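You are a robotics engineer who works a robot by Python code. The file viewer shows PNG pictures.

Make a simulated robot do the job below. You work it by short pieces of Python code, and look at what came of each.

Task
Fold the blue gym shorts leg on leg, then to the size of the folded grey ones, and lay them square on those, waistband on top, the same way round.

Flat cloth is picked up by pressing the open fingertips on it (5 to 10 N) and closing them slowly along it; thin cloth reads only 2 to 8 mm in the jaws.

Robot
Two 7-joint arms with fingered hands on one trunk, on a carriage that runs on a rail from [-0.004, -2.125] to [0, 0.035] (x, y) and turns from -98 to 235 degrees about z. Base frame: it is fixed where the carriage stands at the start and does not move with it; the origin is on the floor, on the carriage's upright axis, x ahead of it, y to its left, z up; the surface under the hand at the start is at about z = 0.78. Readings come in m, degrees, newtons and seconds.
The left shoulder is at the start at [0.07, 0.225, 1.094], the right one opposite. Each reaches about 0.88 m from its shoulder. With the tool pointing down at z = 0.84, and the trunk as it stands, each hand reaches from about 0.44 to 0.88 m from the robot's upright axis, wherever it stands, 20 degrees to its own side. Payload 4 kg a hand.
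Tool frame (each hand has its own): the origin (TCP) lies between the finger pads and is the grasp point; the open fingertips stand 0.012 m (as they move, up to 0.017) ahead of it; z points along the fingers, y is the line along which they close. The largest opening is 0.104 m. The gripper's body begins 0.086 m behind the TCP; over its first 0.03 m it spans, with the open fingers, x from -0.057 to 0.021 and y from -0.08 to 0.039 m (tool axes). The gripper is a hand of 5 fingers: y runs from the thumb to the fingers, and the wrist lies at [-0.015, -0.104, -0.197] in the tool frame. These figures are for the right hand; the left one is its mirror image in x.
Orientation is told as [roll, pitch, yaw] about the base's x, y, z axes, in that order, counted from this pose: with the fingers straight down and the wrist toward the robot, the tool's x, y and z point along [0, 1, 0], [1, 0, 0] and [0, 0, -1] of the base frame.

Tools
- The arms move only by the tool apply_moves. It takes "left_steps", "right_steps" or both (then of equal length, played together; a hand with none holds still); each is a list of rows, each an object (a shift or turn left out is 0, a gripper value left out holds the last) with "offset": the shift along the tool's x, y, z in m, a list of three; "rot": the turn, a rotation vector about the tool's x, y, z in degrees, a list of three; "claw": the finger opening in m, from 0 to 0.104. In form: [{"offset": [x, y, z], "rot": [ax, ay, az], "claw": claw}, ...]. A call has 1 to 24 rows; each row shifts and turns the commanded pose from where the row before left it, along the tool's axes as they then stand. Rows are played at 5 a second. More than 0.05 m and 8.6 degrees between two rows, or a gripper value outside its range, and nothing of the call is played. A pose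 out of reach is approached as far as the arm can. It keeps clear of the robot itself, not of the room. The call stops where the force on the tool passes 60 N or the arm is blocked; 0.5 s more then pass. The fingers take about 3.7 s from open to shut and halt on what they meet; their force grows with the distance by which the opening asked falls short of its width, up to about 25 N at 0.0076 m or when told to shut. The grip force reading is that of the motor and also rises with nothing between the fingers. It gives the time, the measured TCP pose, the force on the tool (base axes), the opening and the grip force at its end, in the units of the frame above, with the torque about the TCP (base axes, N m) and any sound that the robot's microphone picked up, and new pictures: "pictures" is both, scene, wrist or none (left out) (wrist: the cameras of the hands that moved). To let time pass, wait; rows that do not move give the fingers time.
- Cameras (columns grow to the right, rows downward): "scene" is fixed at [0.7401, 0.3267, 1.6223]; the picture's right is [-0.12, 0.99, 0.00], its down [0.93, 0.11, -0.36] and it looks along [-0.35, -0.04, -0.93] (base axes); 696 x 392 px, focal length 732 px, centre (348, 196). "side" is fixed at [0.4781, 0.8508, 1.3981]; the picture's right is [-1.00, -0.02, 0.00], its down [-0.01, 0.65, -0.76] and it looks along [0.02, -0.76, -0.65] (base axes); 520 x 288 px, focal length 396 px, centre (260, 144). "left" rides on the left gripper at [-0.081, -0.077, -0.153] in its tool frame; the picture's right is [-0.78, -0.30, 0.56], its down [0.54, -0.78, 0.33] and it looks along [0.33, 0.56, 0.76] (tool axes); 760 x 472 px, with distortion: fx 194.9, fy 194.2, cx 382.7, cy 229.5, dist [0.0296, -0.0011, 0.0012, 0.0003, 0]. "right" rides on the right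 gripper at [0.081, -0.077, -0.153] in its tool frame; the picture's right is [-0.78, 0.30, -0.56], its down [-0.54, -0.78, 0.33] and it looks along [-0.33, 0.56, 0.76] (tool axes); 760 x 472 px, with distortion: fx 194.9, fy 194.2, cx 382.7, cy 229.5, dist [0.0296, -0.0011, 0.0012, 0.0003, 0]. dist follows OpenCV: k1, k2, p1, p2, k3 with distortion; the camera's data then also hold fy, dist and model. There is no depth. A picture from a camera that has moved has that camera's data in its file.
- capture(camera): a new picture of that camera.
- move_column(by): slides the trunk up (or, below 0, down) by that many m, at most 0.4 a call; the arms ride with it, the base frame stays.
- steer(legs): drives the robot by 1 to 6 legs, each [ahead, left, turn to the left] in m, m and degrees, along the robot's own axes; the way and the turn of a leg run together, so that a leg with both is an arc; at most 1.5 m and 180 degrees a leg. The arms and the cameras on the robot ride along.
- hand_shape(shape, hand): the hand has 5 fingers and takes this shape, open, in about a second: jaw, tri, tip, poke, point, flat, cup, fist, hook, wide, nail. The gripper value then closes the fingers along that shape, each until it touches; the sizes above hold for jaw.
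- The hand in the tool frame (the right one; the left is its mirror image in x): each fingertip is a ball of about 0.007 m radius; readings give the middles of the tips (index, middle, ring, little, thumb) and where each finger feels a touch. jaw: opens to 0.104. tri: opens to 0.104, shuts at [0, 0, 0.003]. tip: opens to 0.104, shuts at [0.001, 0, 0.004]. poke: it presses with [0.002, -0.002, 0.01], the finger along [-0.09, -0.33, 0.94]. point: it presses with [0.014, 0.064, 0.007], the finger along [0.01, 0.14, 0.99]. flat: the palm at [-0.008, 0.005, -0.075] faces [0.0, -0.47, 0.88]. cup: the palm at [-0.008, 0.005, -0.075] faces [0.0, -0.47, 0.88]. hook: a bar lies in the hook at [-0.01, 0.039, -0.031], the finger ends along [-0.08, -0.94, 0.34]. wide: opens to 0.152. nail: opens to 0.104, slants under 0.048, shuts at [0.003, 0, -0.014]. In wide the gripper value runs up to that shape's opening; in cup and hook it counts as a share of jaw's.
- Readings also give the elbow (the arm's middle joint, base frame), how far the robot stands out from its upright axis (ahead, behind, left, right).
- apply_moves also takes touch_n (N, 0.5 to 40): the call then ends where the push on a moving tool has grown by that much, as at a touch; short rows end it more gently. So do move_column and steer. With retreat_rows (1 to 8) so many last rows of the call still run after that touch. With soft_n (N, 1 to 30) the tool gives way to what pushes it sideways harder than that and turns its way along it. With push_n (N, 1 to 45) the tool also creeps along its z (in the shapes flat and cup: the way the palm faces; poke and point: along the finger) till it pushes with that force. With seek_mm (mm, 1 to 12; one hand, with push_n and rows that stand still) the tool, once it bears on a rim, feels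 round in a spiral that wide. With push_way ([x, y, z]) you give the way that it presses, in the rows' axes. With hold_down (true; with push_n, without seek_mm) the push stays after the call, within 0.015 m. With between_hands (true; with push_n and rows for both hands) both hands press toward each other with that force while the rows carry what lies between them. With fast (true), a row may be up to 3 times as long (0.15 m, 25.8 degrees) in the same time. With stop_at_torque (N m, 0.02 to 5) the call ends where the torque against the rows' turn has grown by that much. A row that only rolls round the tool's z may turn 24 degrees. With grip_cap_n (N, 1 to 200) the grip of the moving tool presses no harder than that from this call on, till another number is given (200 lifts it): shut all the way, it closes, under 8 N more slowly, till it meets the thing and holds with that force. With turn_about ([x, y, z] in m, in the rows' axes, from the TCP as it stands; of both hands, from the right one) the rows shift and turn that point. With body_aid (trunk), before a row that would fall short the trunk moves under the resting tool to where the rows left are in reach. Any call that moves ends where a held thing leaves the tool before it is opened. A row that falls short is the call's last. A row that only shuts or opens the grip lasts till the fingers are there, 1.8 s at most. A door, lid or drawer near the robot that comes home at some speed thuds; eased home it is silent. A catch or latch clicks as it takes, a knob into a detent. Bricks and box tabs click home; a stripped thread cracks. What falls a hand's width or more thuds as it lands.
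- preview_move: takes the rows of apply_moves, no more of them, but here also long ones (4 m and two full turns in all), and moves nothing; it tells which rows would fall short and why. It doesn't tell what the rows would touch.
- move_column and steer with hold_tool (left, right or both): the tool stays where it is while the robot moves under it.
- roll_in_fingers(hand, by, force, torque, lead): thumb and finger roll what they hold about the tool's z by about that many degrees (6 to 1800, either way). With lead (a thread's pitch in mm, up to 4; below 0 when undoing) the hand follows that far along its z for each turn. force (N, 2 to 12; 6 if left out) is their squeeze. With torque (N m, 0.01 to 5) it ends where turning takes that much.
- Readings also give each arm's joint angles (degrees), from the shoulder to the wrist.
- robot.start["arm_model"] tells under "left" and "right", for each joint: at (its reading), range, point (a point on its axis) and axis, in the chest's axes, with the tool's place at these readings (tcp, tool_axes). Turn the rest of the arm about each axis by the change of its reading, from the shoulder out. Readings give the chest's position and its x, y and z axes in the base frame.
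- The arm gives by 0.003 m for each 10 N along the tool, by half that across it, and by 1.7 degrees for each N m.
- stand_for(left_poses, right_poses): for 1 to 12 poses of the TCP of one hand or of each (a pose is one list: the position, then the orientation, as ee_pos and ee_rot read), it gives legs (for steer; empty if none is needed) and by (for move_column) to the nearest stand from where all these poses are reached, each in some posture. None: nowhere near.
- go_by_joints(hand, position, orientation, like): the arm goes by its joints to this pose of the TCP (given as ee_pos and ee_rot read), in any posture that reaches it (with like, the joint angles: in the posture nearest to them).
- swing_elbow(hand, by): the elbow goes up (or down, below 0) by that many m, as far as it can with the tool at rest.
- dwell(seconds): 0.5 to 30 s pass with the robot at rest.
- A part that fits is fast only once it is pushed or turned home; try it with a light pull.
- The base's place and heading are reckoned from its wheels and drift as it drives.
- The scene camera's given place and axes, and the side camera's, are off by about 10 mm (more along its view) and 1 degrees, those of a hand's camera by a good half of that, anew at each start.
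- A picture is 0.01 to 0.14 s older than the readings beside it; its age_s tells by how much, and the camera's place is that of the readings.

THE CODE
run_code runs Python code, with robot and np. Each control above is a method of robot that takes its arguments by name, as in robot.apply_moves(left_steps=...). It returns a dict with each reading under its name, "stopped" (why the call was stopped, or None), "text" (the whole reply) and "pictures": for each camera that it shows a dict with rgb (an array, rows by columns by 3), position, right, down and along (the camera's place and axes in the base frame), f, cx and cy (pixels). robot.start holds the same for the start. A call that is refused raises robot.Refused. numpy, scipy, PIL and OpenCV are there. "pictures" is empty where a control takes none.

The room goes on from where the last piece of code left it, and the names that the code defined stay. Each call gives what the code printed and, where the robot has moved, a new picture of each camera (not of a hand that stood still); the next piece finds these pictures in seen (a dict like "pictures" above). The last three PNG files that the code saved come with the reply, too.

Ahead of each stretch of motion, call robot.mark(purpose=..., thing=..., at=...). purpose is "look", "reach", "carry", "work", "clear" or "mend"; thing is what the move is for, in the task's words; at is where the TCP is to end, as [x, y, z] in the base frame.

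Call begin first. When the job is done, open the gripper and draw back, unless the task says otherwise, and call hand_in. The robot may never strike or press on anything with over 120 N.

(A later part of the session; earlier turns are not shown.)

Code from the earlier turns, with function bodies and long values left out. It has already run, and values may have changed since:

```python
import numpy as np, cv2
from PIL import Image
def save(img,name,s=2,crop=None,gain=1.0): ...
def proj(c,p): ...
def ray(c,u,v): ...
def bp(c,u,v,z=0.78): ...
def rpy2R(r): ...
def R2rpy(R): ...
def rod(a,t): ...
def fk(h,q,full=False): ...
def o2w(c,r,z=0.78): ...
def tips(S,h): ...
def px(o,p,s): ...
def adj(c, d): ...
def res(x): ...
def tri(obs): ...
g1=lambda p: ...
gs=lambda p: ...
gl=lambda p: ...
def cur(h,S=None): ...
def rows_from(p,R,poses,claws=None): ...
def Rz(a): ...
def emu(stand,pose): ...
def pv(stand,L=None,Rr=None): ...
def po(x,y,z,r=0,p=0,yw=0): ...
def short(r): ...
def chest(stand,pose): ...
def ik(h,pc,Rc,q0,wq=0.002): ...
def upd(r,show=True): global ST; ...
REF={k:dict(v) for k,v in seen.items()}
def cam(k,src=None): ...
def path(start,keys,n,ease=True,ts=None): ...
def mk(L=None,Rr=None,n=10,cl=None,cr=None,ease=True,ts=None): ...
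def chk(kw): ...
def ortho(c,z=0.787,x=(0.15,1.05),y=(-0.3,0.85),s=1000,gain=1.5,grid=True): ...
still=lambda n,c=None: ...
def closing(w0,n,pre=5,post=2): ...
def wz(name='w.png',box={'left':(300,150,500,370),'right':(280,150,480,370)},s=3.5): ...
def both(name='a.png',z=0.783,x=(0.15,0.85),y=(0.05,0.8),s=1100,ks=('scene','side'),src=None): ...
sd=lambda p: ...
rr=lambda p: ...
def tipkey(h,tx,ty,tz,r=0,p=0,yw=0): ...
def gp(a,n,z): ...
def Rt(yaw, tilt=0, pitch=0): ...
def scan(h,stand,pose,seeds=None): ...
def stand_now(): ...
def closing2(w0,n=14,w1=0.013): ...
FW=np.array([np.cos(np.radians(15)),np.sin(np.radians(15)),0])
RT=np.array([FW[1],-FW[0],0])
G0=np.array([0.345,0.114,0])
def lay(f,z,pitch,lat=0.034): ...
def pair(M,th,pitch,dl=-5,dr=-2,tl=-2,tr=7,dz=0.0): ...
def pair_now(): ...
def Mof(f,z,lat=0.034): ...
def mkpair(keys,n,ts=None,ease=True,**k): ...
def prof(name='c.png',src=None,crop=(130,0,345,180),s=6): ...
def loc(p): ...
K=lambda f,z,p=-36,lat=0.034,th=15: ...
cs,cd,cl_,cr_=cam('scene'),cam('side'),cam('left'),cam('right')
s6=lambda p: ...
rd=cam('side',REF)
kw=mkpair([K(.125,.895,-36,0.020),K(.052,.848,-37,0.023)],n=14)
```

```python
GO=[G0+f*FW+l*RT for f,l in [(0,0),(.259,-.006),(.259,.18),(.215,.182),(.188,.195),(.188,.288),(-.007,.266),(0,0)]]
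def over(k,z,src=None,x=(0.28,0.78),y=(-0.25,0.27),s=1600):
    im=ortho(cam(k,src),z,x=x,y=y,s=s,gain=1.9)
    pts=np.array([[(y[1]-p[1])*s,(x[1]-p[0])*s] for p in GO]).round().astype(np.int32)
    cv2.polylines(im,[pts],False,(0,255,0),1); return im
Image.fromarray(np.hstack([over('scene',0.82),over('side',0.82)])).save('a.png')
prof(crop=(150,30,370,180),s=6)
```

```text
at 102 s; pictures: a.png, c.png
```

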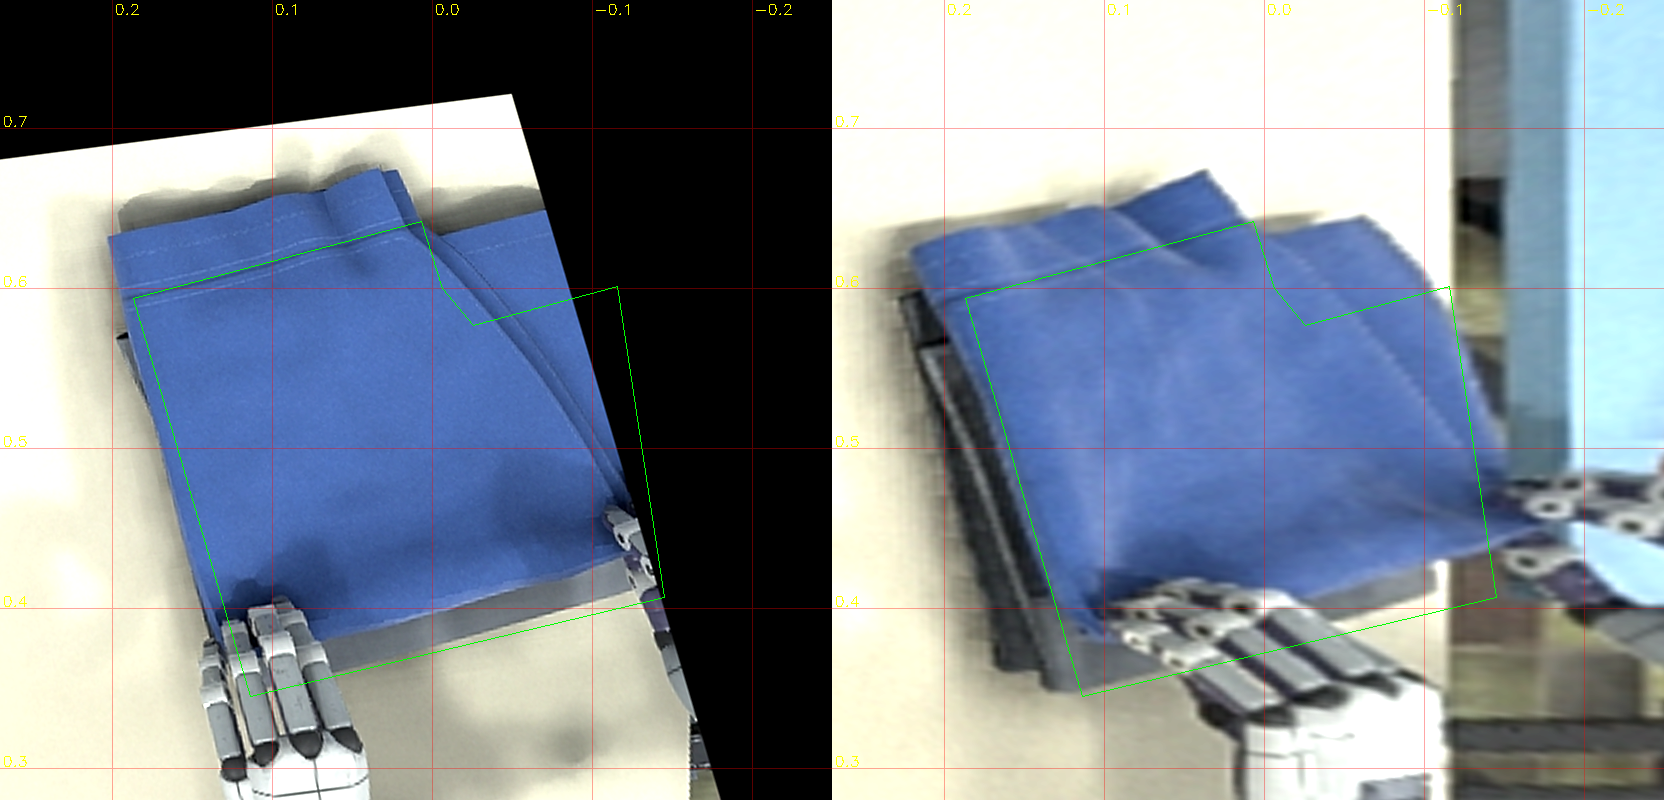

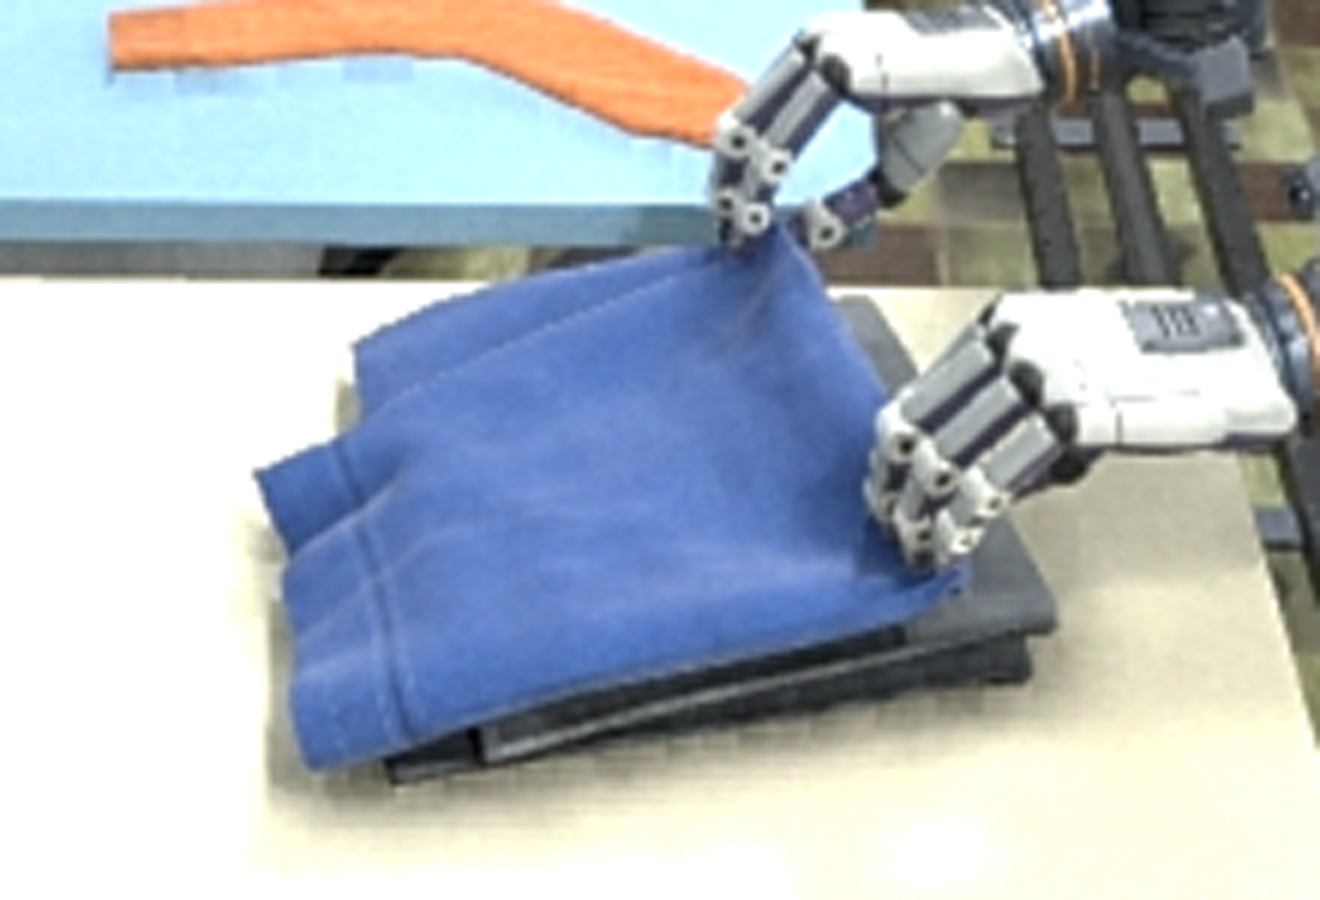

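```python
def zoom(img,box,s,g): return np.clip(cv2.resize(img[box[1]:box[3],box[0]:box[2]].astype(np.float32),None,fx=s,fy=s,interpolation=cv2.INTER_CUBIC)*g,0,255).astype(np.uint8)
def avg(k,n=6):
    return np.mean([robot.capture(camera=k)['pictures'][k]['rgb'].astype(np.float32) for _ in range(n)],0)
sdv=avg('side'); scv=avg('scene')
Image.fromarray(np.vstack([zoom(REF['side']['rgb'],(190,115,335,168),11,3.2),zoom(sdv,(190,115,335,168),11,3.2)])).save('a.png')
Image.fromarray(np.hstack([zoom(REF['scene']['rgb'],(190,180,280,360),6,2.6),zoom(scv,(190,180,280,360),6,2.6)])).save('b.png')
Image.fromarray(np.hstack([zoom(seen['left']['rgb'],(380,100,760,380),2.3,3.5),zoom(seen['right']['rgb'],(20,100,400,380),2.3,2.6)])).save('c.png')
```

```text
at 103 s; pictures: a.png, b.png, c.png
```

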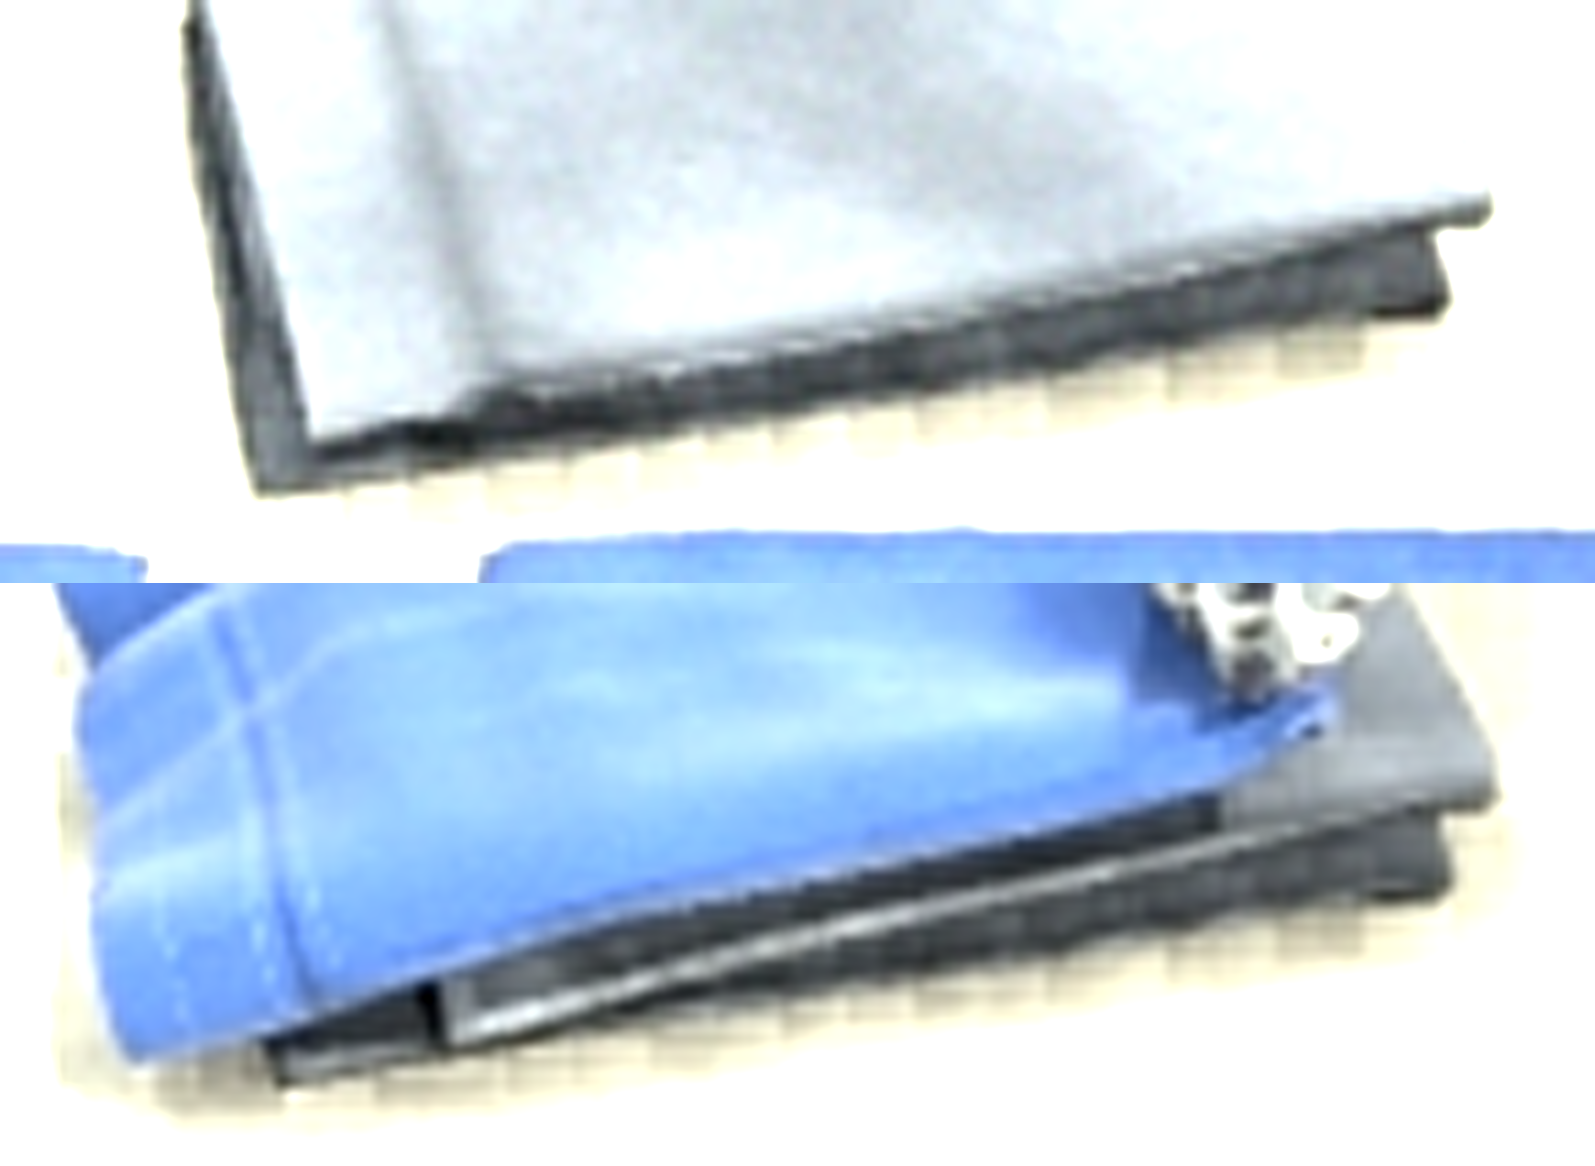

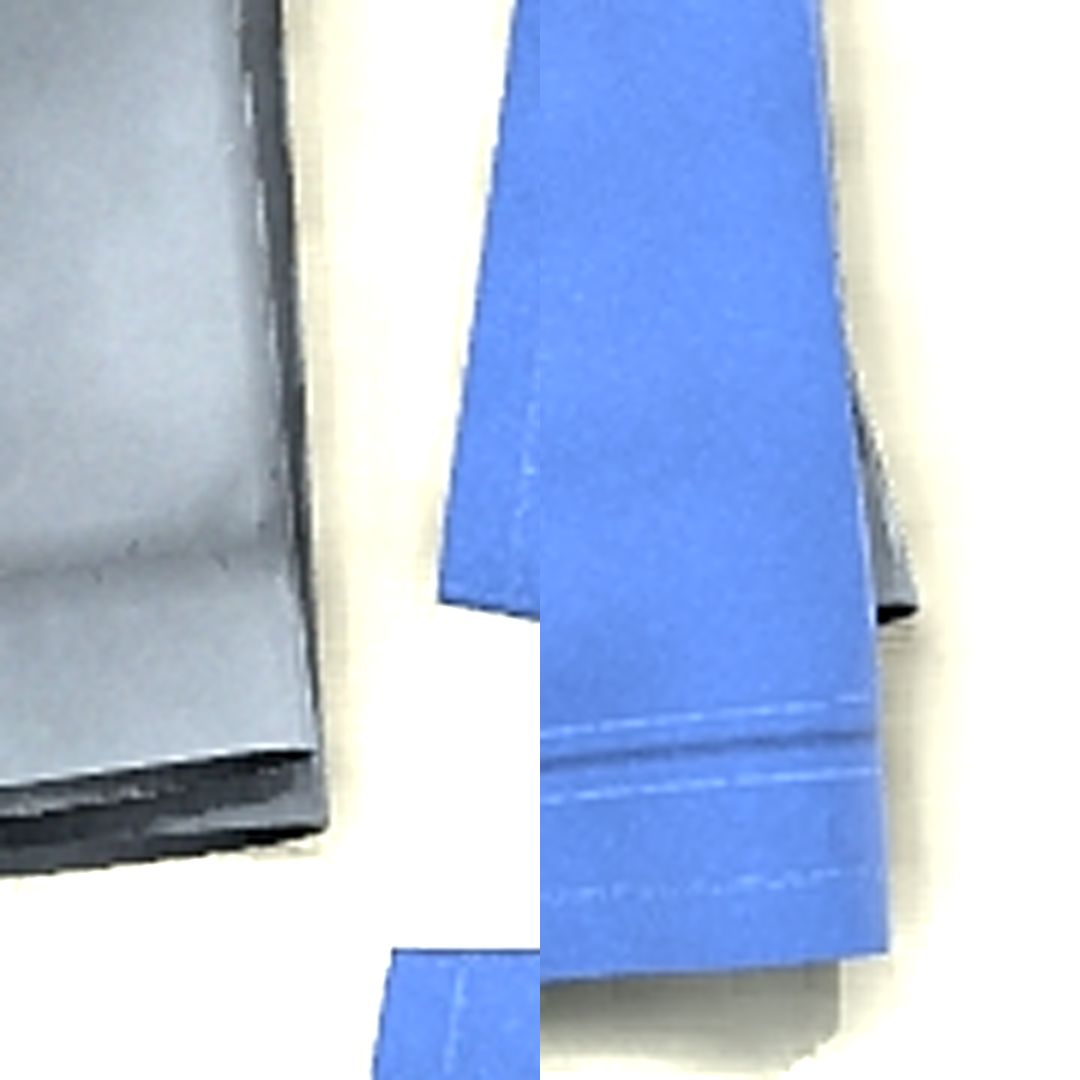

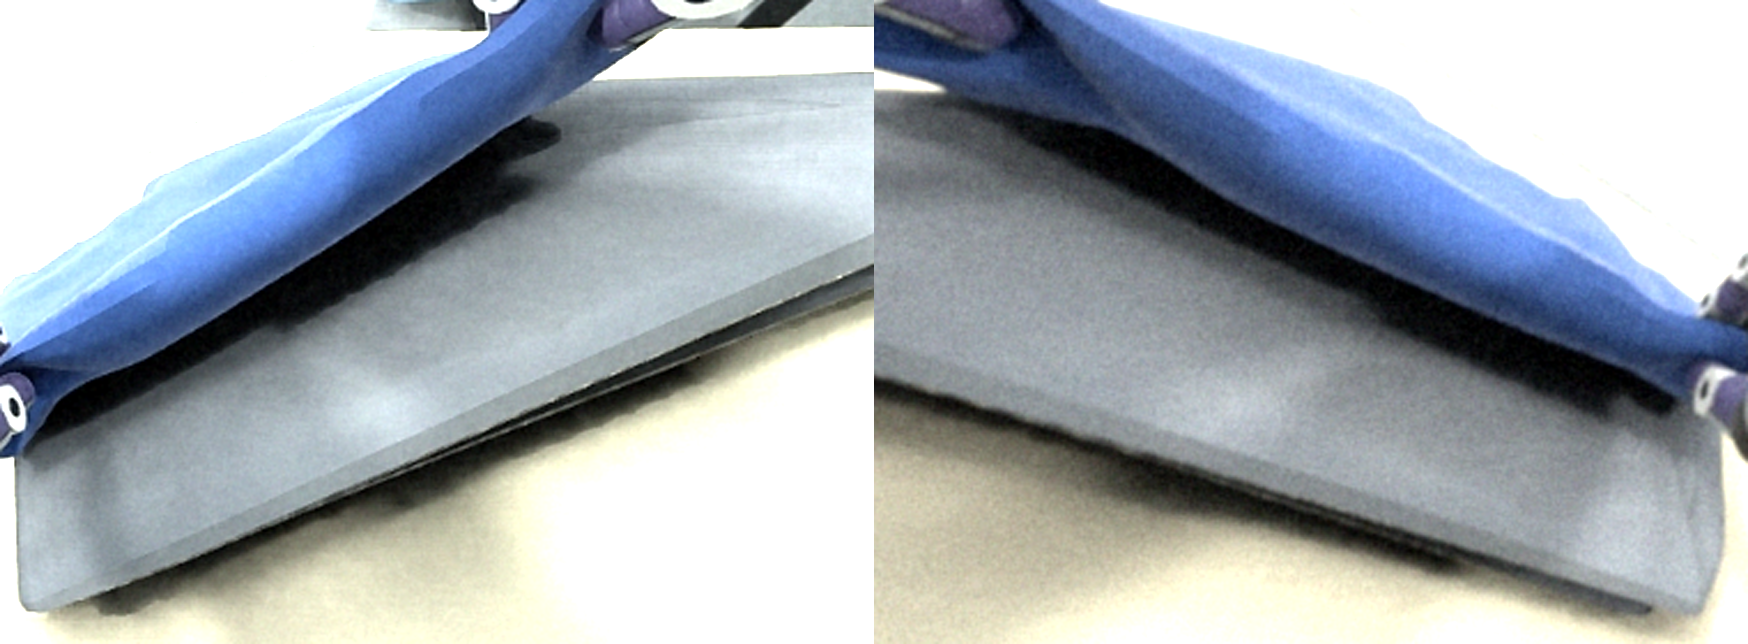

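```python
robot.mark(purpose='mend',thing='waistband edge of the grey shorts, turned back under the blue ones',at=[float(v) for v in pair(Mof(.125,.845,.03),15,-37)[1][0]])
kw=mkpair([K(.125,.843,-38,0.030)],n=10)
if chk(kw): r=upd(robot.apply_moves(**kw))
sdv=avg('side',4); scv=avg('scene',4)
Image.fromarray(np.vstack([zoom(REF['side']['rgb'],(165,115,335,172),9,3.0),zoom(sdv,(165,115,335,172),9,3.0)])).save('a.png')
```

```text
left_steps max step 0.009 0.5
right_steps max step 0.009 0.2
every row is in reach
t 104.9 stopped None base [0.0, -0.1593, 32.9] chest [-0.0007, -0.1601, 1.2507]
left [0.4734, 0.1173, 0.8441] [-2.2, -38.1, 10.3] F [-0.7, -0.8, 0.9] w 0.0106 g 24.5 q [43.9, 28.2, -90.6, 98.5, -37.1, -50.0, 98.3]
right [0.5291, -0.0924, 0.8431] [6.9, -37.9, 13.6] F [-1.6, 2.0, 1.6] w 0.0077 g 25.0 q [4.4, 46.1, -54.6, 116.6, -48.6, -69.3, 100.9]
   left joints allow a turn about the tool's z of : [310.0, -110.0]
   right joints allow a turn about the tool's z of : [140.0, -120.0]
at 105 s; pictures: scene, right, left, side, a.png
```

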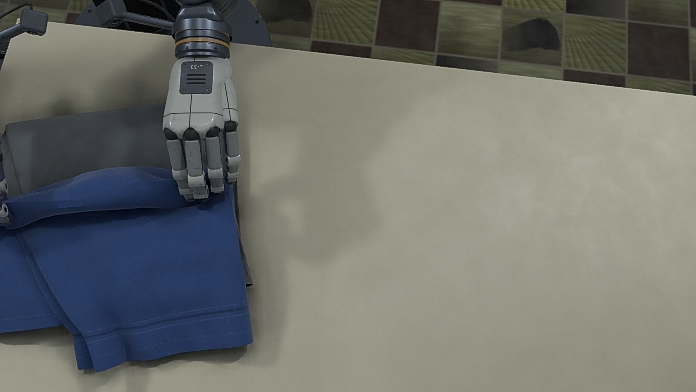

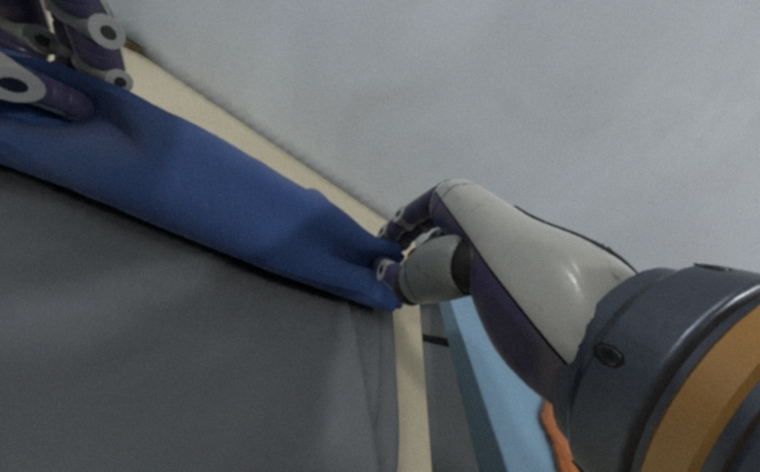

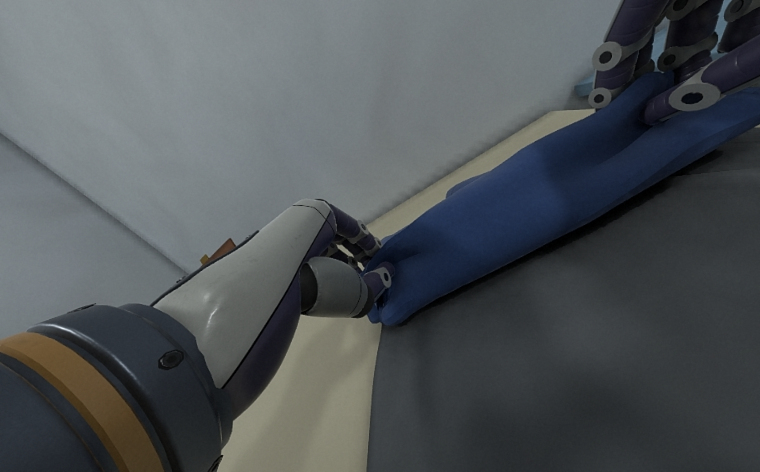

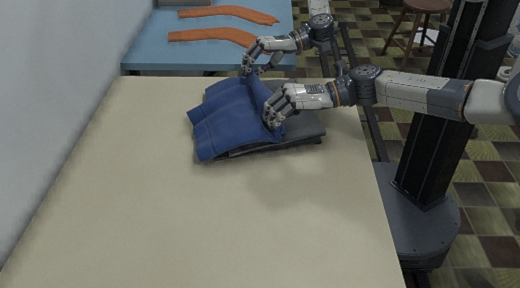

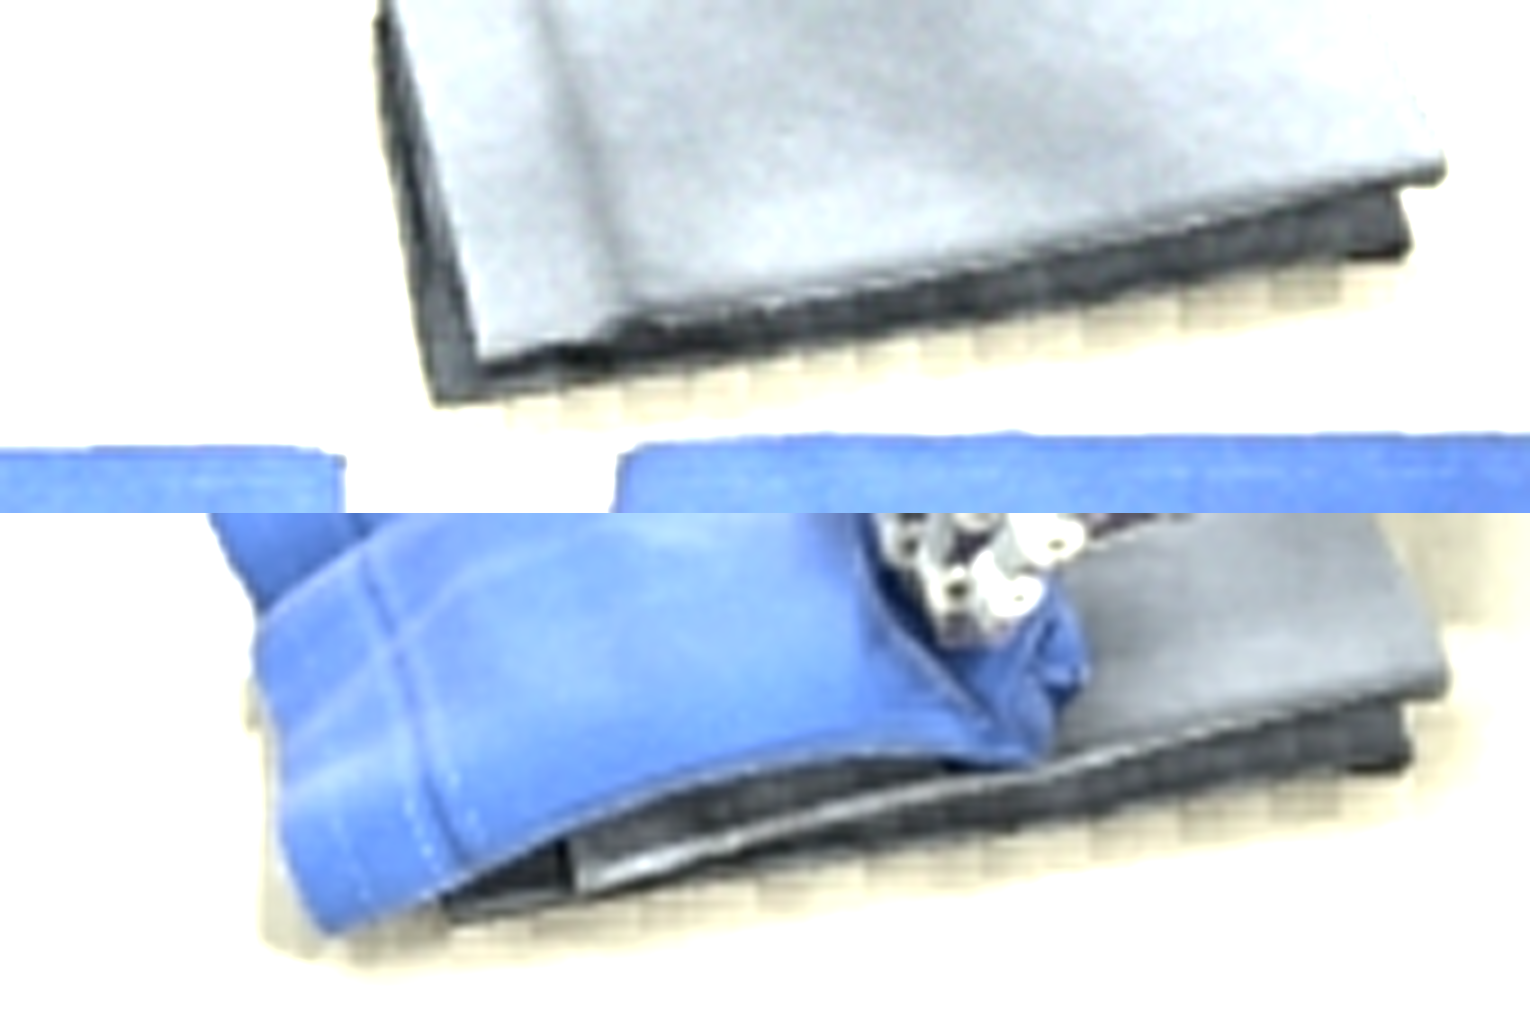

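```python
kw=mkpair([K(.135,.90,-36,.028),K(.20,.955,-36,.026),K(.27,1.01,-36,.024),K(.30,1.075,-36,.024)],n=20)
if chk(kw): r=upd(robot.apply_moves(**kw))
sdv=avg('side',4); scv=avg('scene',4)
Image.fromarray(np.hstack([zoom(REF['side']['rgb'],(195,70,335,165),6,2.2),zoom(sdv,(195,70,335,165),6,2.2)])).save('a.png')
Image.fromarray(zoom(sdv,(140,20,335,170),7,2.1)).save('b.png')
```

```text
left_steps max step 0.021 0.6
right_steps max step 0.021 0.7
every row is in reach
t 110.0 stopped None base [0.0, -0.1593, 32.9] chest [0.0, -0.1599, 1.2506]
left [0.6414, 0.168, 1.0741] [-1.6, -35.9, 9.9] F [0.6, -1.1, -1.8] w 0.0106 g 25.7 q [78.0, 17.3, -86.3, 83.7, 12.3, -43.9, 74.7]
right [0.6983, -0.0423, 1.0749] [7.1, -36.1, 12.7] F [-0.4, 1.4, -0.4] w 0.0077 g 24.9 q [39.8, 48.0, -41.2, 115.0, -0.9, -71.3, 69.5]
   left joints allow a turn about the tool's z of : [120.0, -120.0]
   right joints allow a turn about the tool's z of : [120.0, -250.0]
at 110 s; pictures: scene, right, left, side, a.png, b.png
```

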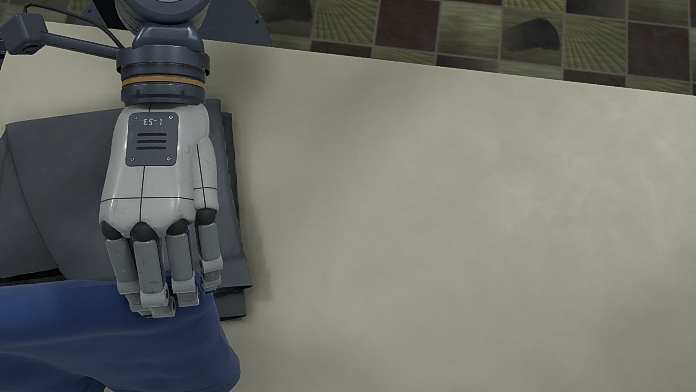

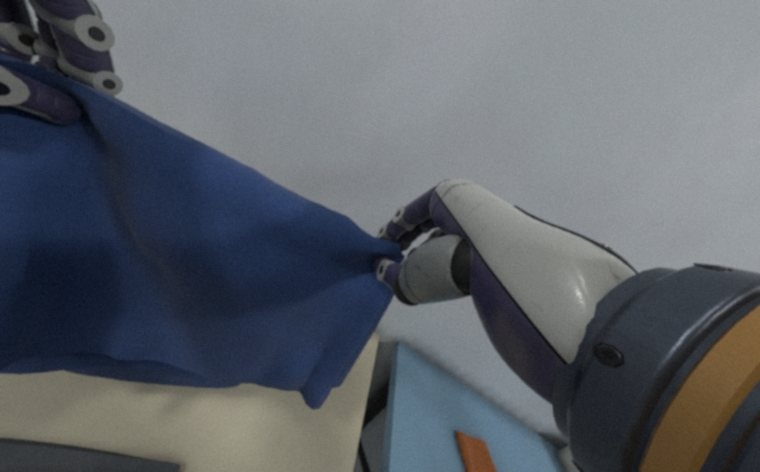

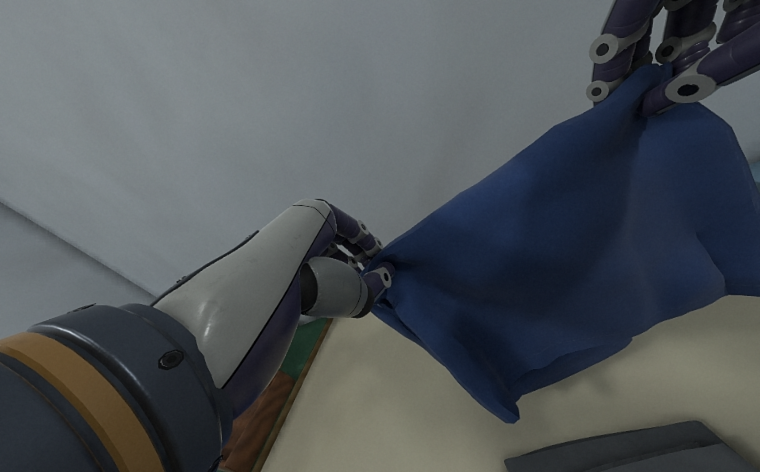

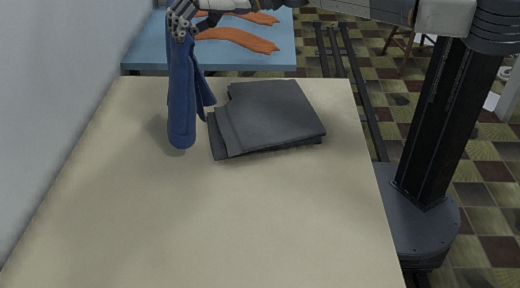

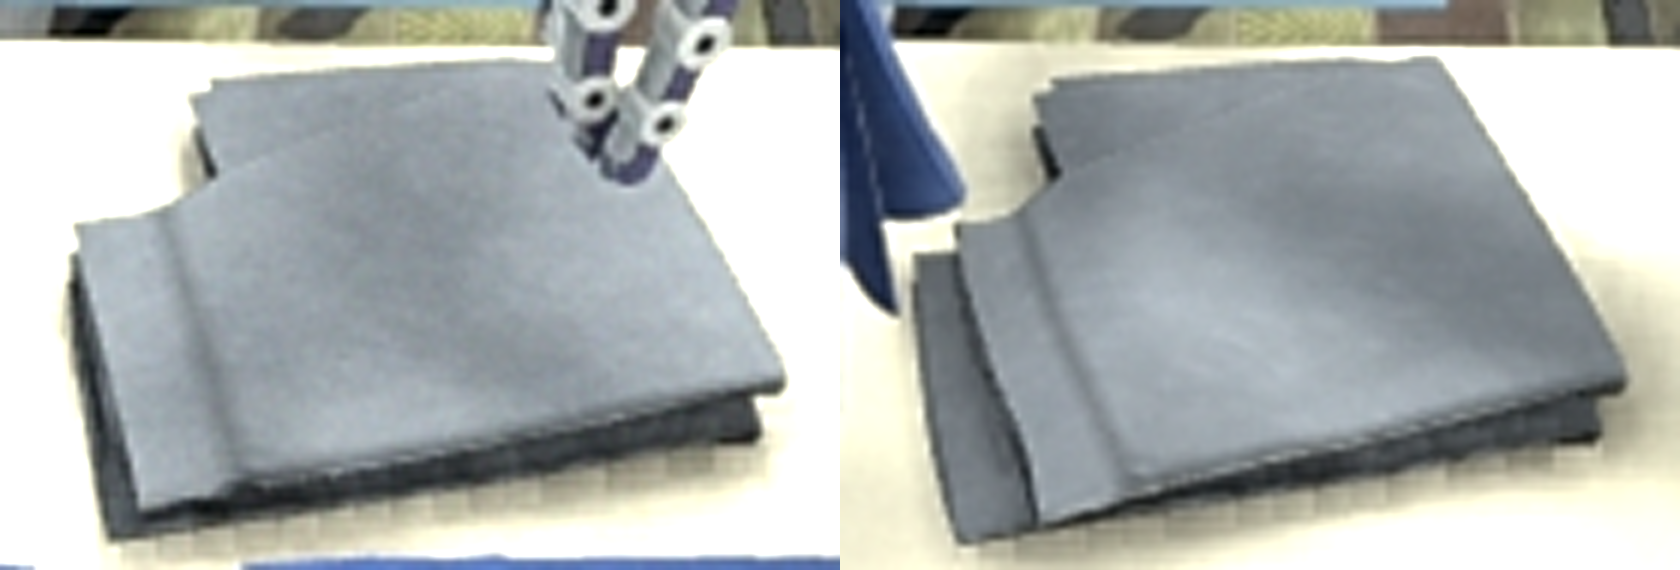

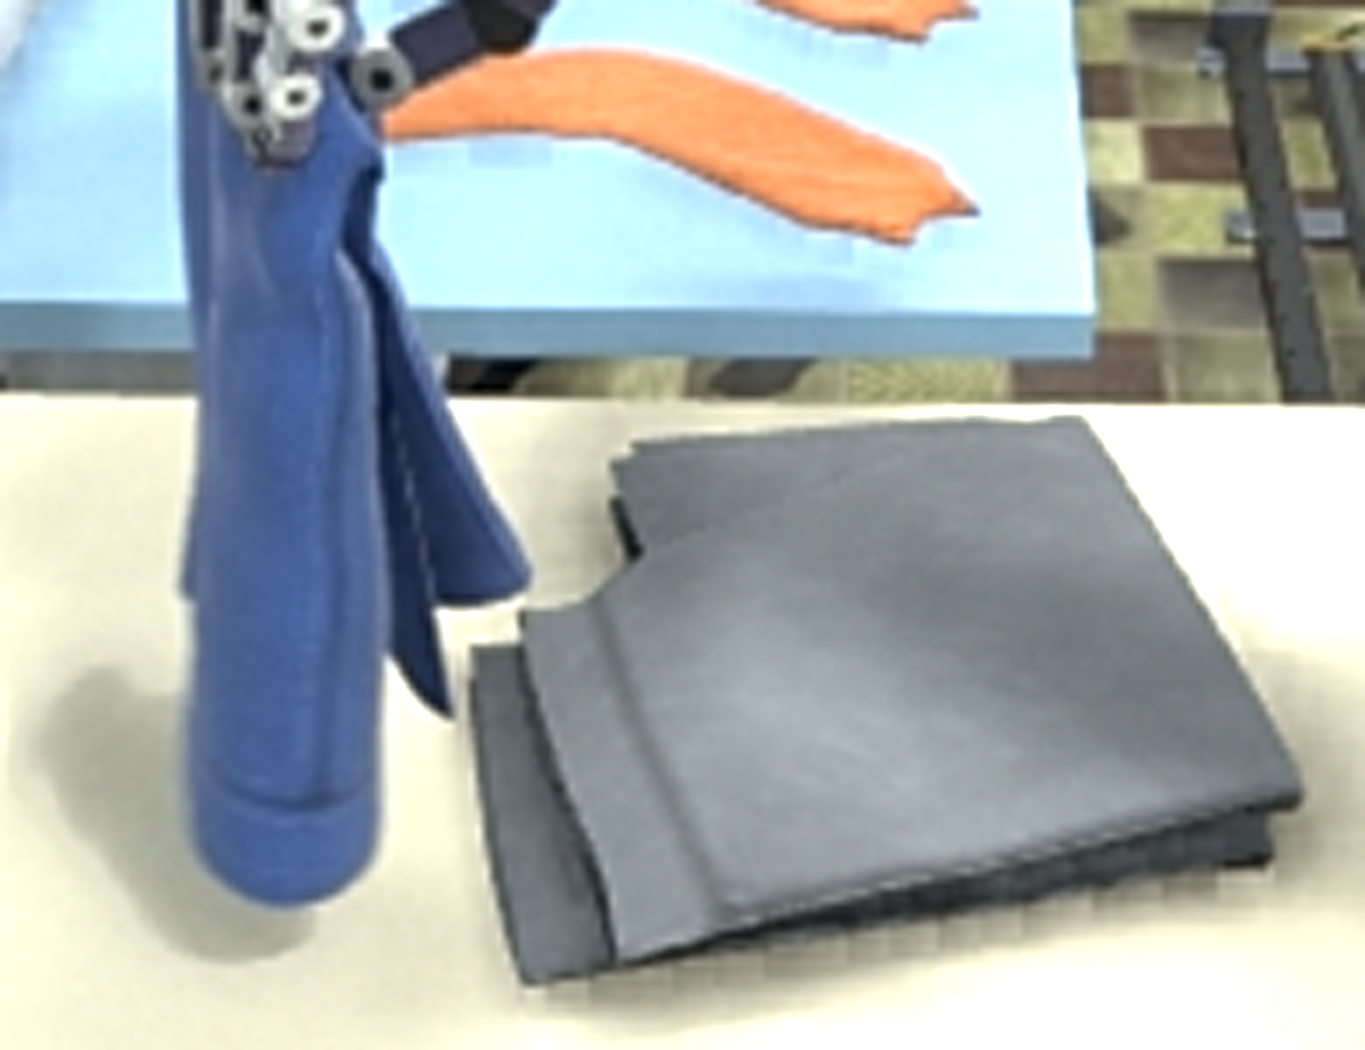

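```python
cs,cd,cl_,cr_=cam('scene'),cam('side'),cam('left'),cam('right')
s7=lambda p:px((140,20),p,7)
for n,o in [('flare',[(cd,s7((530,590))),(cl_,(512,421))]),('grey waist L',[(cd,s7((613,958))),(cs,(253,286))]),('dark waist L',[(cd,s7((525,983))),(cs,(246,317))])]:
    p,e=tri(o); print(n,loc(p),e)
print('grey waist R',loc(bp(cd,*s7((521,613)),0.805)))
for z in (0.87,0.88,0.89): print('inner corner',loc(bp(cd,*s7((450,715)),z)))
for z in (0.83,0.84): print('waist tip',loc(bp(cd,*s7((285,905)),z)))
print(loc(cur('left')[0]))
```

```text
flare [0.25  0.042 0.904] [[-0.4, -0.1], [0.4, 1.4]]
grey waist L [ 0.24  -0.021  0.803] [[0.2, -0.1], [0.1, 0.4]]
dark waist L [ 0.269 -0.008  0.786] [[-0.5, 0.2], [-0.3, -1.0]]
grey waist R [0.241 0.172 0.805]
inner corner [0.279 0.029 0.87 ]
inner corner [0.28  0.016 0.88 ]
inner corner [0.281 0.003 0.89 ]
waist tip [ 0.339 -0.002  0.83 ]
waist tip [ 0.339 -0.014  0.84 ]
[0.3   0.025 1.074]
at 110 s; pictures: none, as the robot has not moved
```

```python
robot.mark(purpose='carry',thing='folded blue gym shorts onto the grey ones',at=[float(v) for v in pair(Mof(.022,.835,.024),15,-37)[1][0]])
la=0.023
kw=mkpair([K(.355,1.052,-43,la),K(.374,1.026,-46,la),K(.335,1.0,-46,la),K(.29,.984,-46,la),K(.25,.975,-46,la),K(.185,.968,-44,la)],n=24,ts=[0,4,7,10,13,16,21])
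if chk(kw): r=upd(robot.apply_moves(**kw))
sdv=avg('side',3)
Image.fromarray(zoom(sdv,(120,10,335,175),7,2.1)).save('b.png')
```

```text
left_steps max step 0.021 1.3
right_steps max step 0.021 1.3
every row is in reach
t 115.6 stopped None base [0.0, -0.1593, 32.9] chest [-0.0001, -0.1601, 1.2506]
left [0.5296, 0.1403, 0.9681] [-1.8, -44.3, 9.9] F [0.8, -1.2, -1.6] w 0.0106 g 25.3 q [50.3, 27.8, -79.8, 103.2, -25.4, -48.3, 85.3]
right [0.5856, -0.0701, 0.9676] [7.1, -44.1, 13.0] F [-0.1, 1.4, -0.2] w 0.0077 g 25.2 q [12.5, 47.1, -45.0, 125.5, -37.5, -70.9, 86.0]
   left joints allow a turn about the tool's z of : [230.0, -100.0]
   right joints allow a turn about the tool's z of : [110.0, -320.0]
at 116 s; pictures: scene, right, left, side, b.png
```

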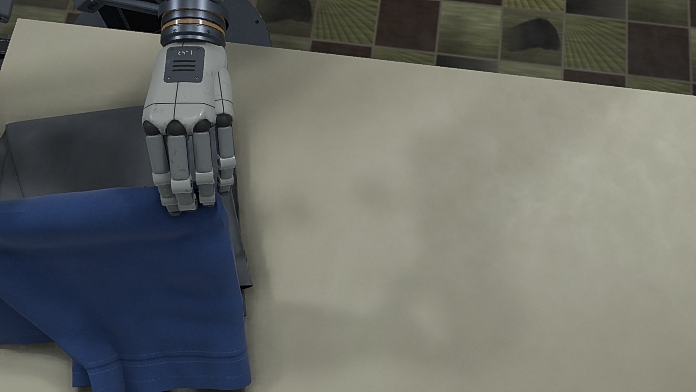

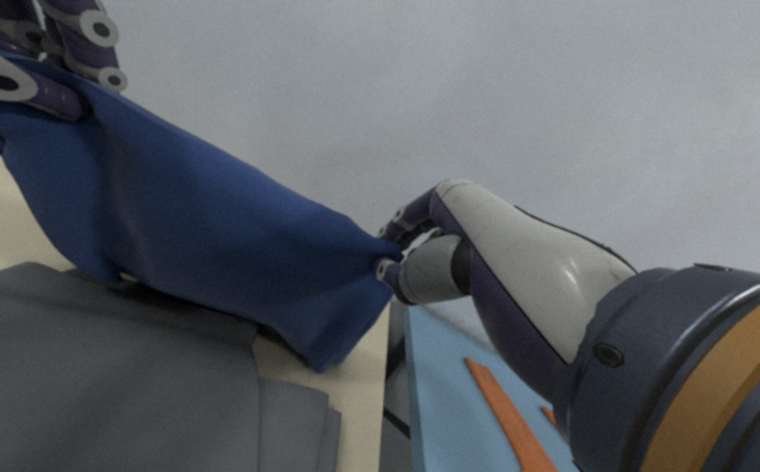

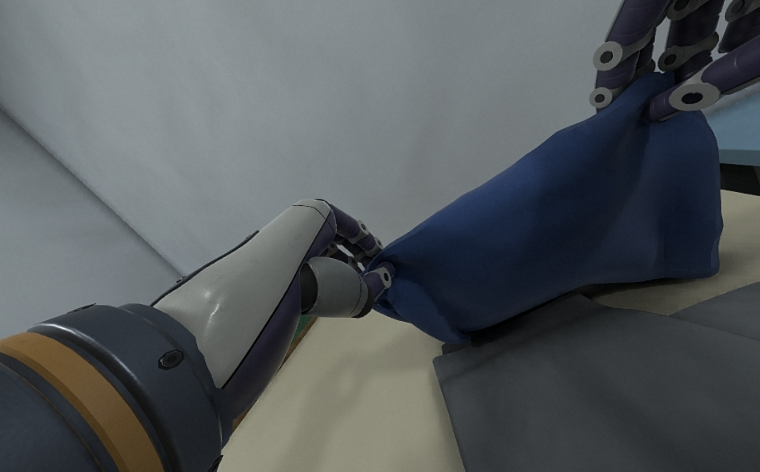

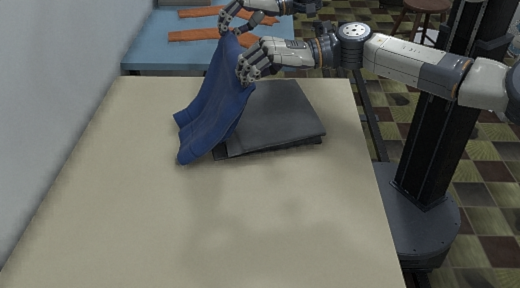

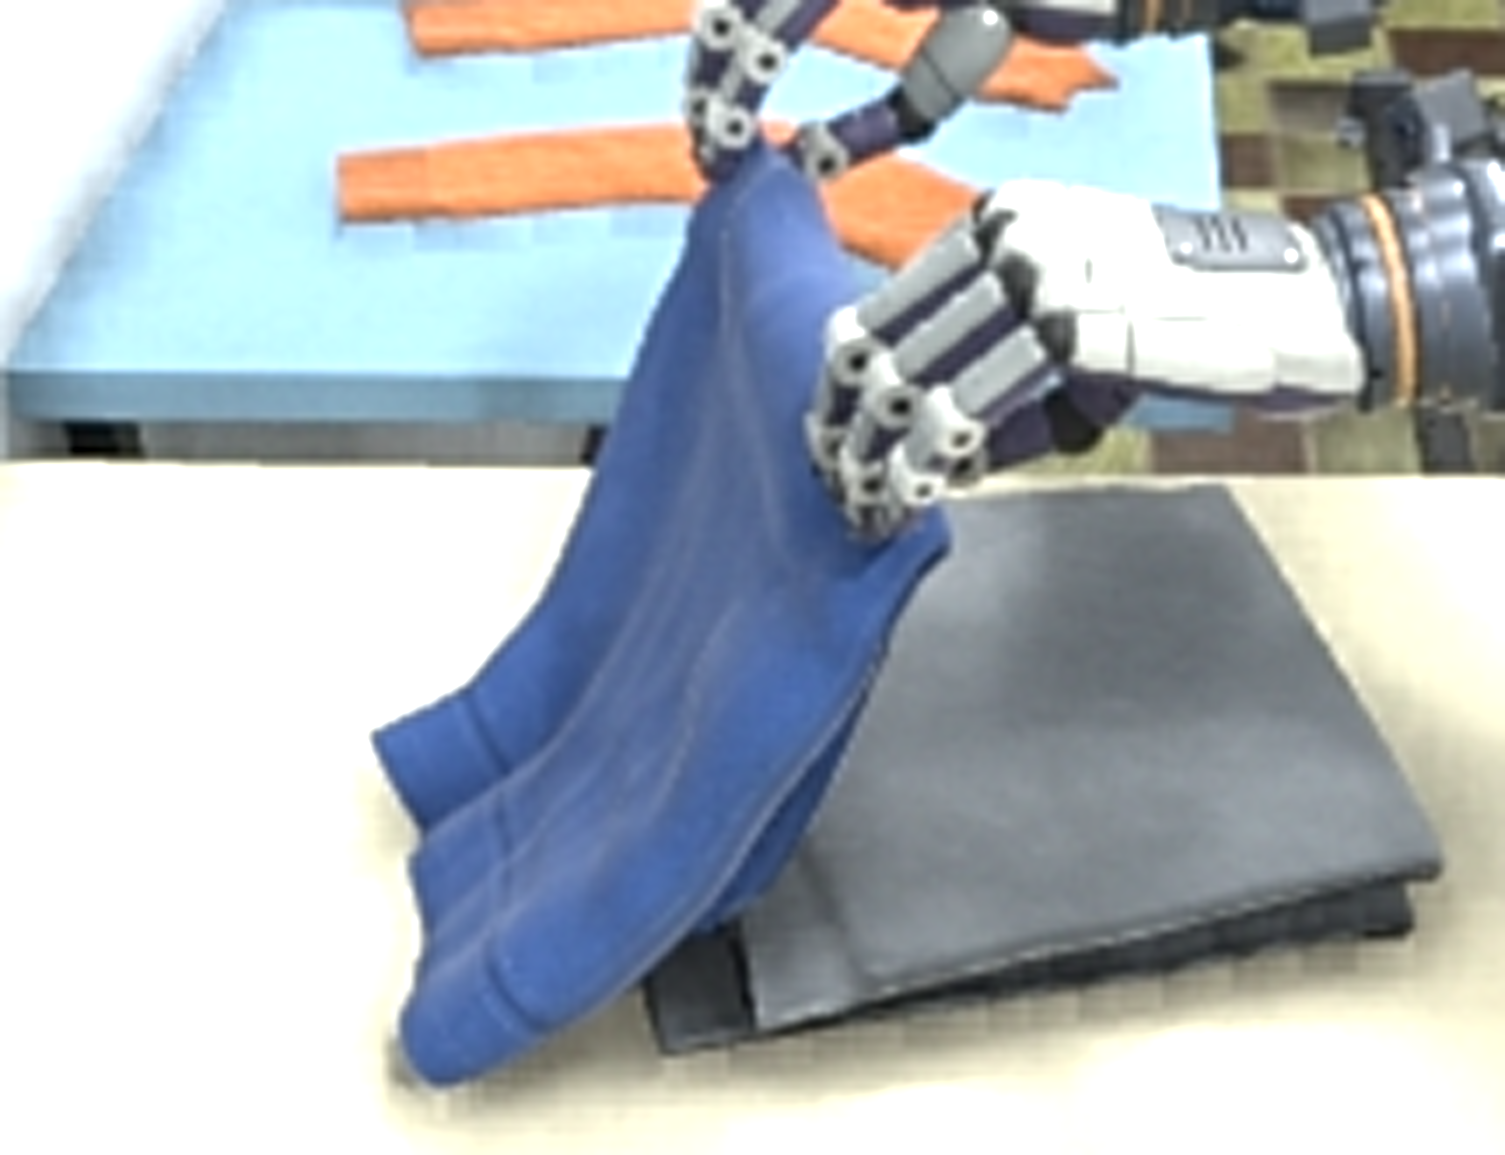

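```python
kw=mkpair([K(.14,.964,-42,.025),K(.09,.922,-40,.026),K(.05,.872,-38,.027),K(.017,.827,-37,.027)],n=22)
if chk(kw): r=upd(robot.apply_moves(**kw))
```

```text
left_steps max step 0.014 0.5
right_steps max step 0.014 0.5
every row is in reach
t 120.8 stopped None base [0.0, -0.1593, 32.9] chest [-0.0002, -0.1601, 1.2504]
left [0.3681, 0.0915, 0.828] [-2.2, -37.0, 10.0] F [1.8, -0.3, 0.8] w 0.0106 g 24.9 q [29.5, 37.1, -88.0, 112.3, -47.3, -54.4, 95.1]
right [0.4242, -0.1174, 0.8278] [7.3, -37.0, 12.8] F [0.9, 1.3, 1.3] w 0.0077 g 25.2 q [-8.5, 43.3, -59.0, 122.5, -62.8, -77.3, 102.5]
   left joints allow a turn about the tool's z of : [310.0, -130.0]
   right joints allow a turn about the tool's z of : [120.0, -300.0]
at 121 s; pictures: scene, right, left, side
```

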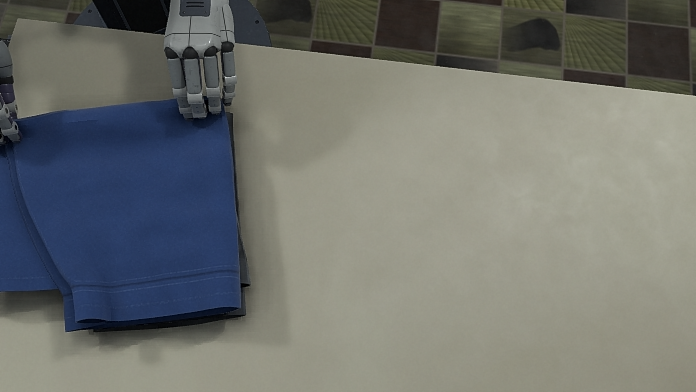

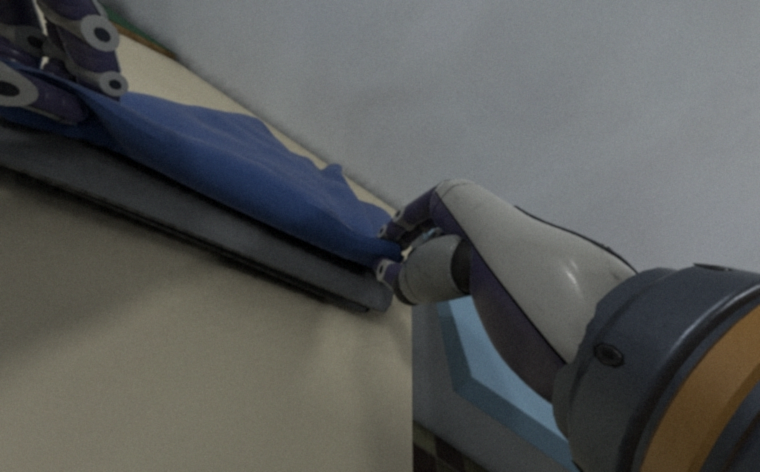

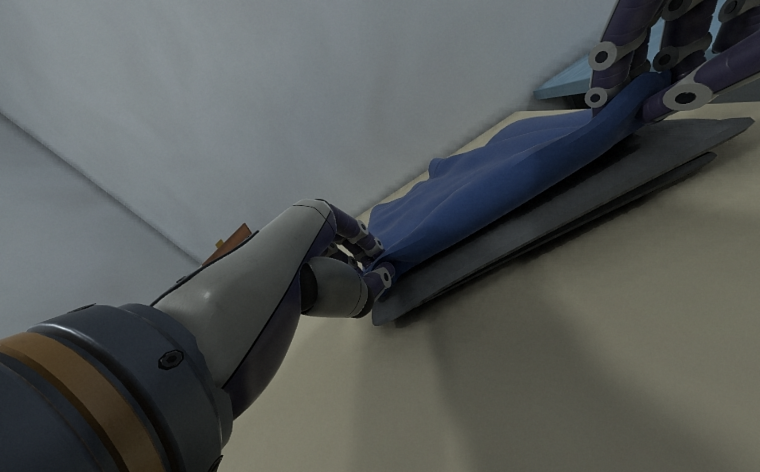

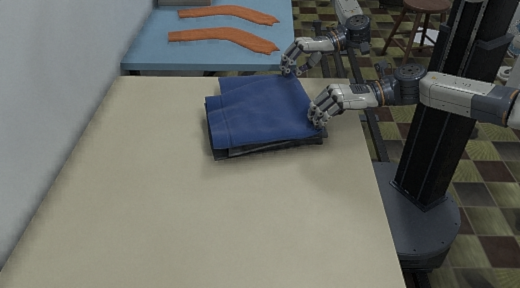

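```python
Image.fromarray(np.hstack([over('scene',0.82),over('side',0.82)])).save('a.png')
sdv=avg('side',3); Image.fromarray(zoom(sdv,(175,40,370,175),7,2.2)).save('b.png'); wz()
```

```text
at 121 s; pictures: a.png, b.png, w.png
```

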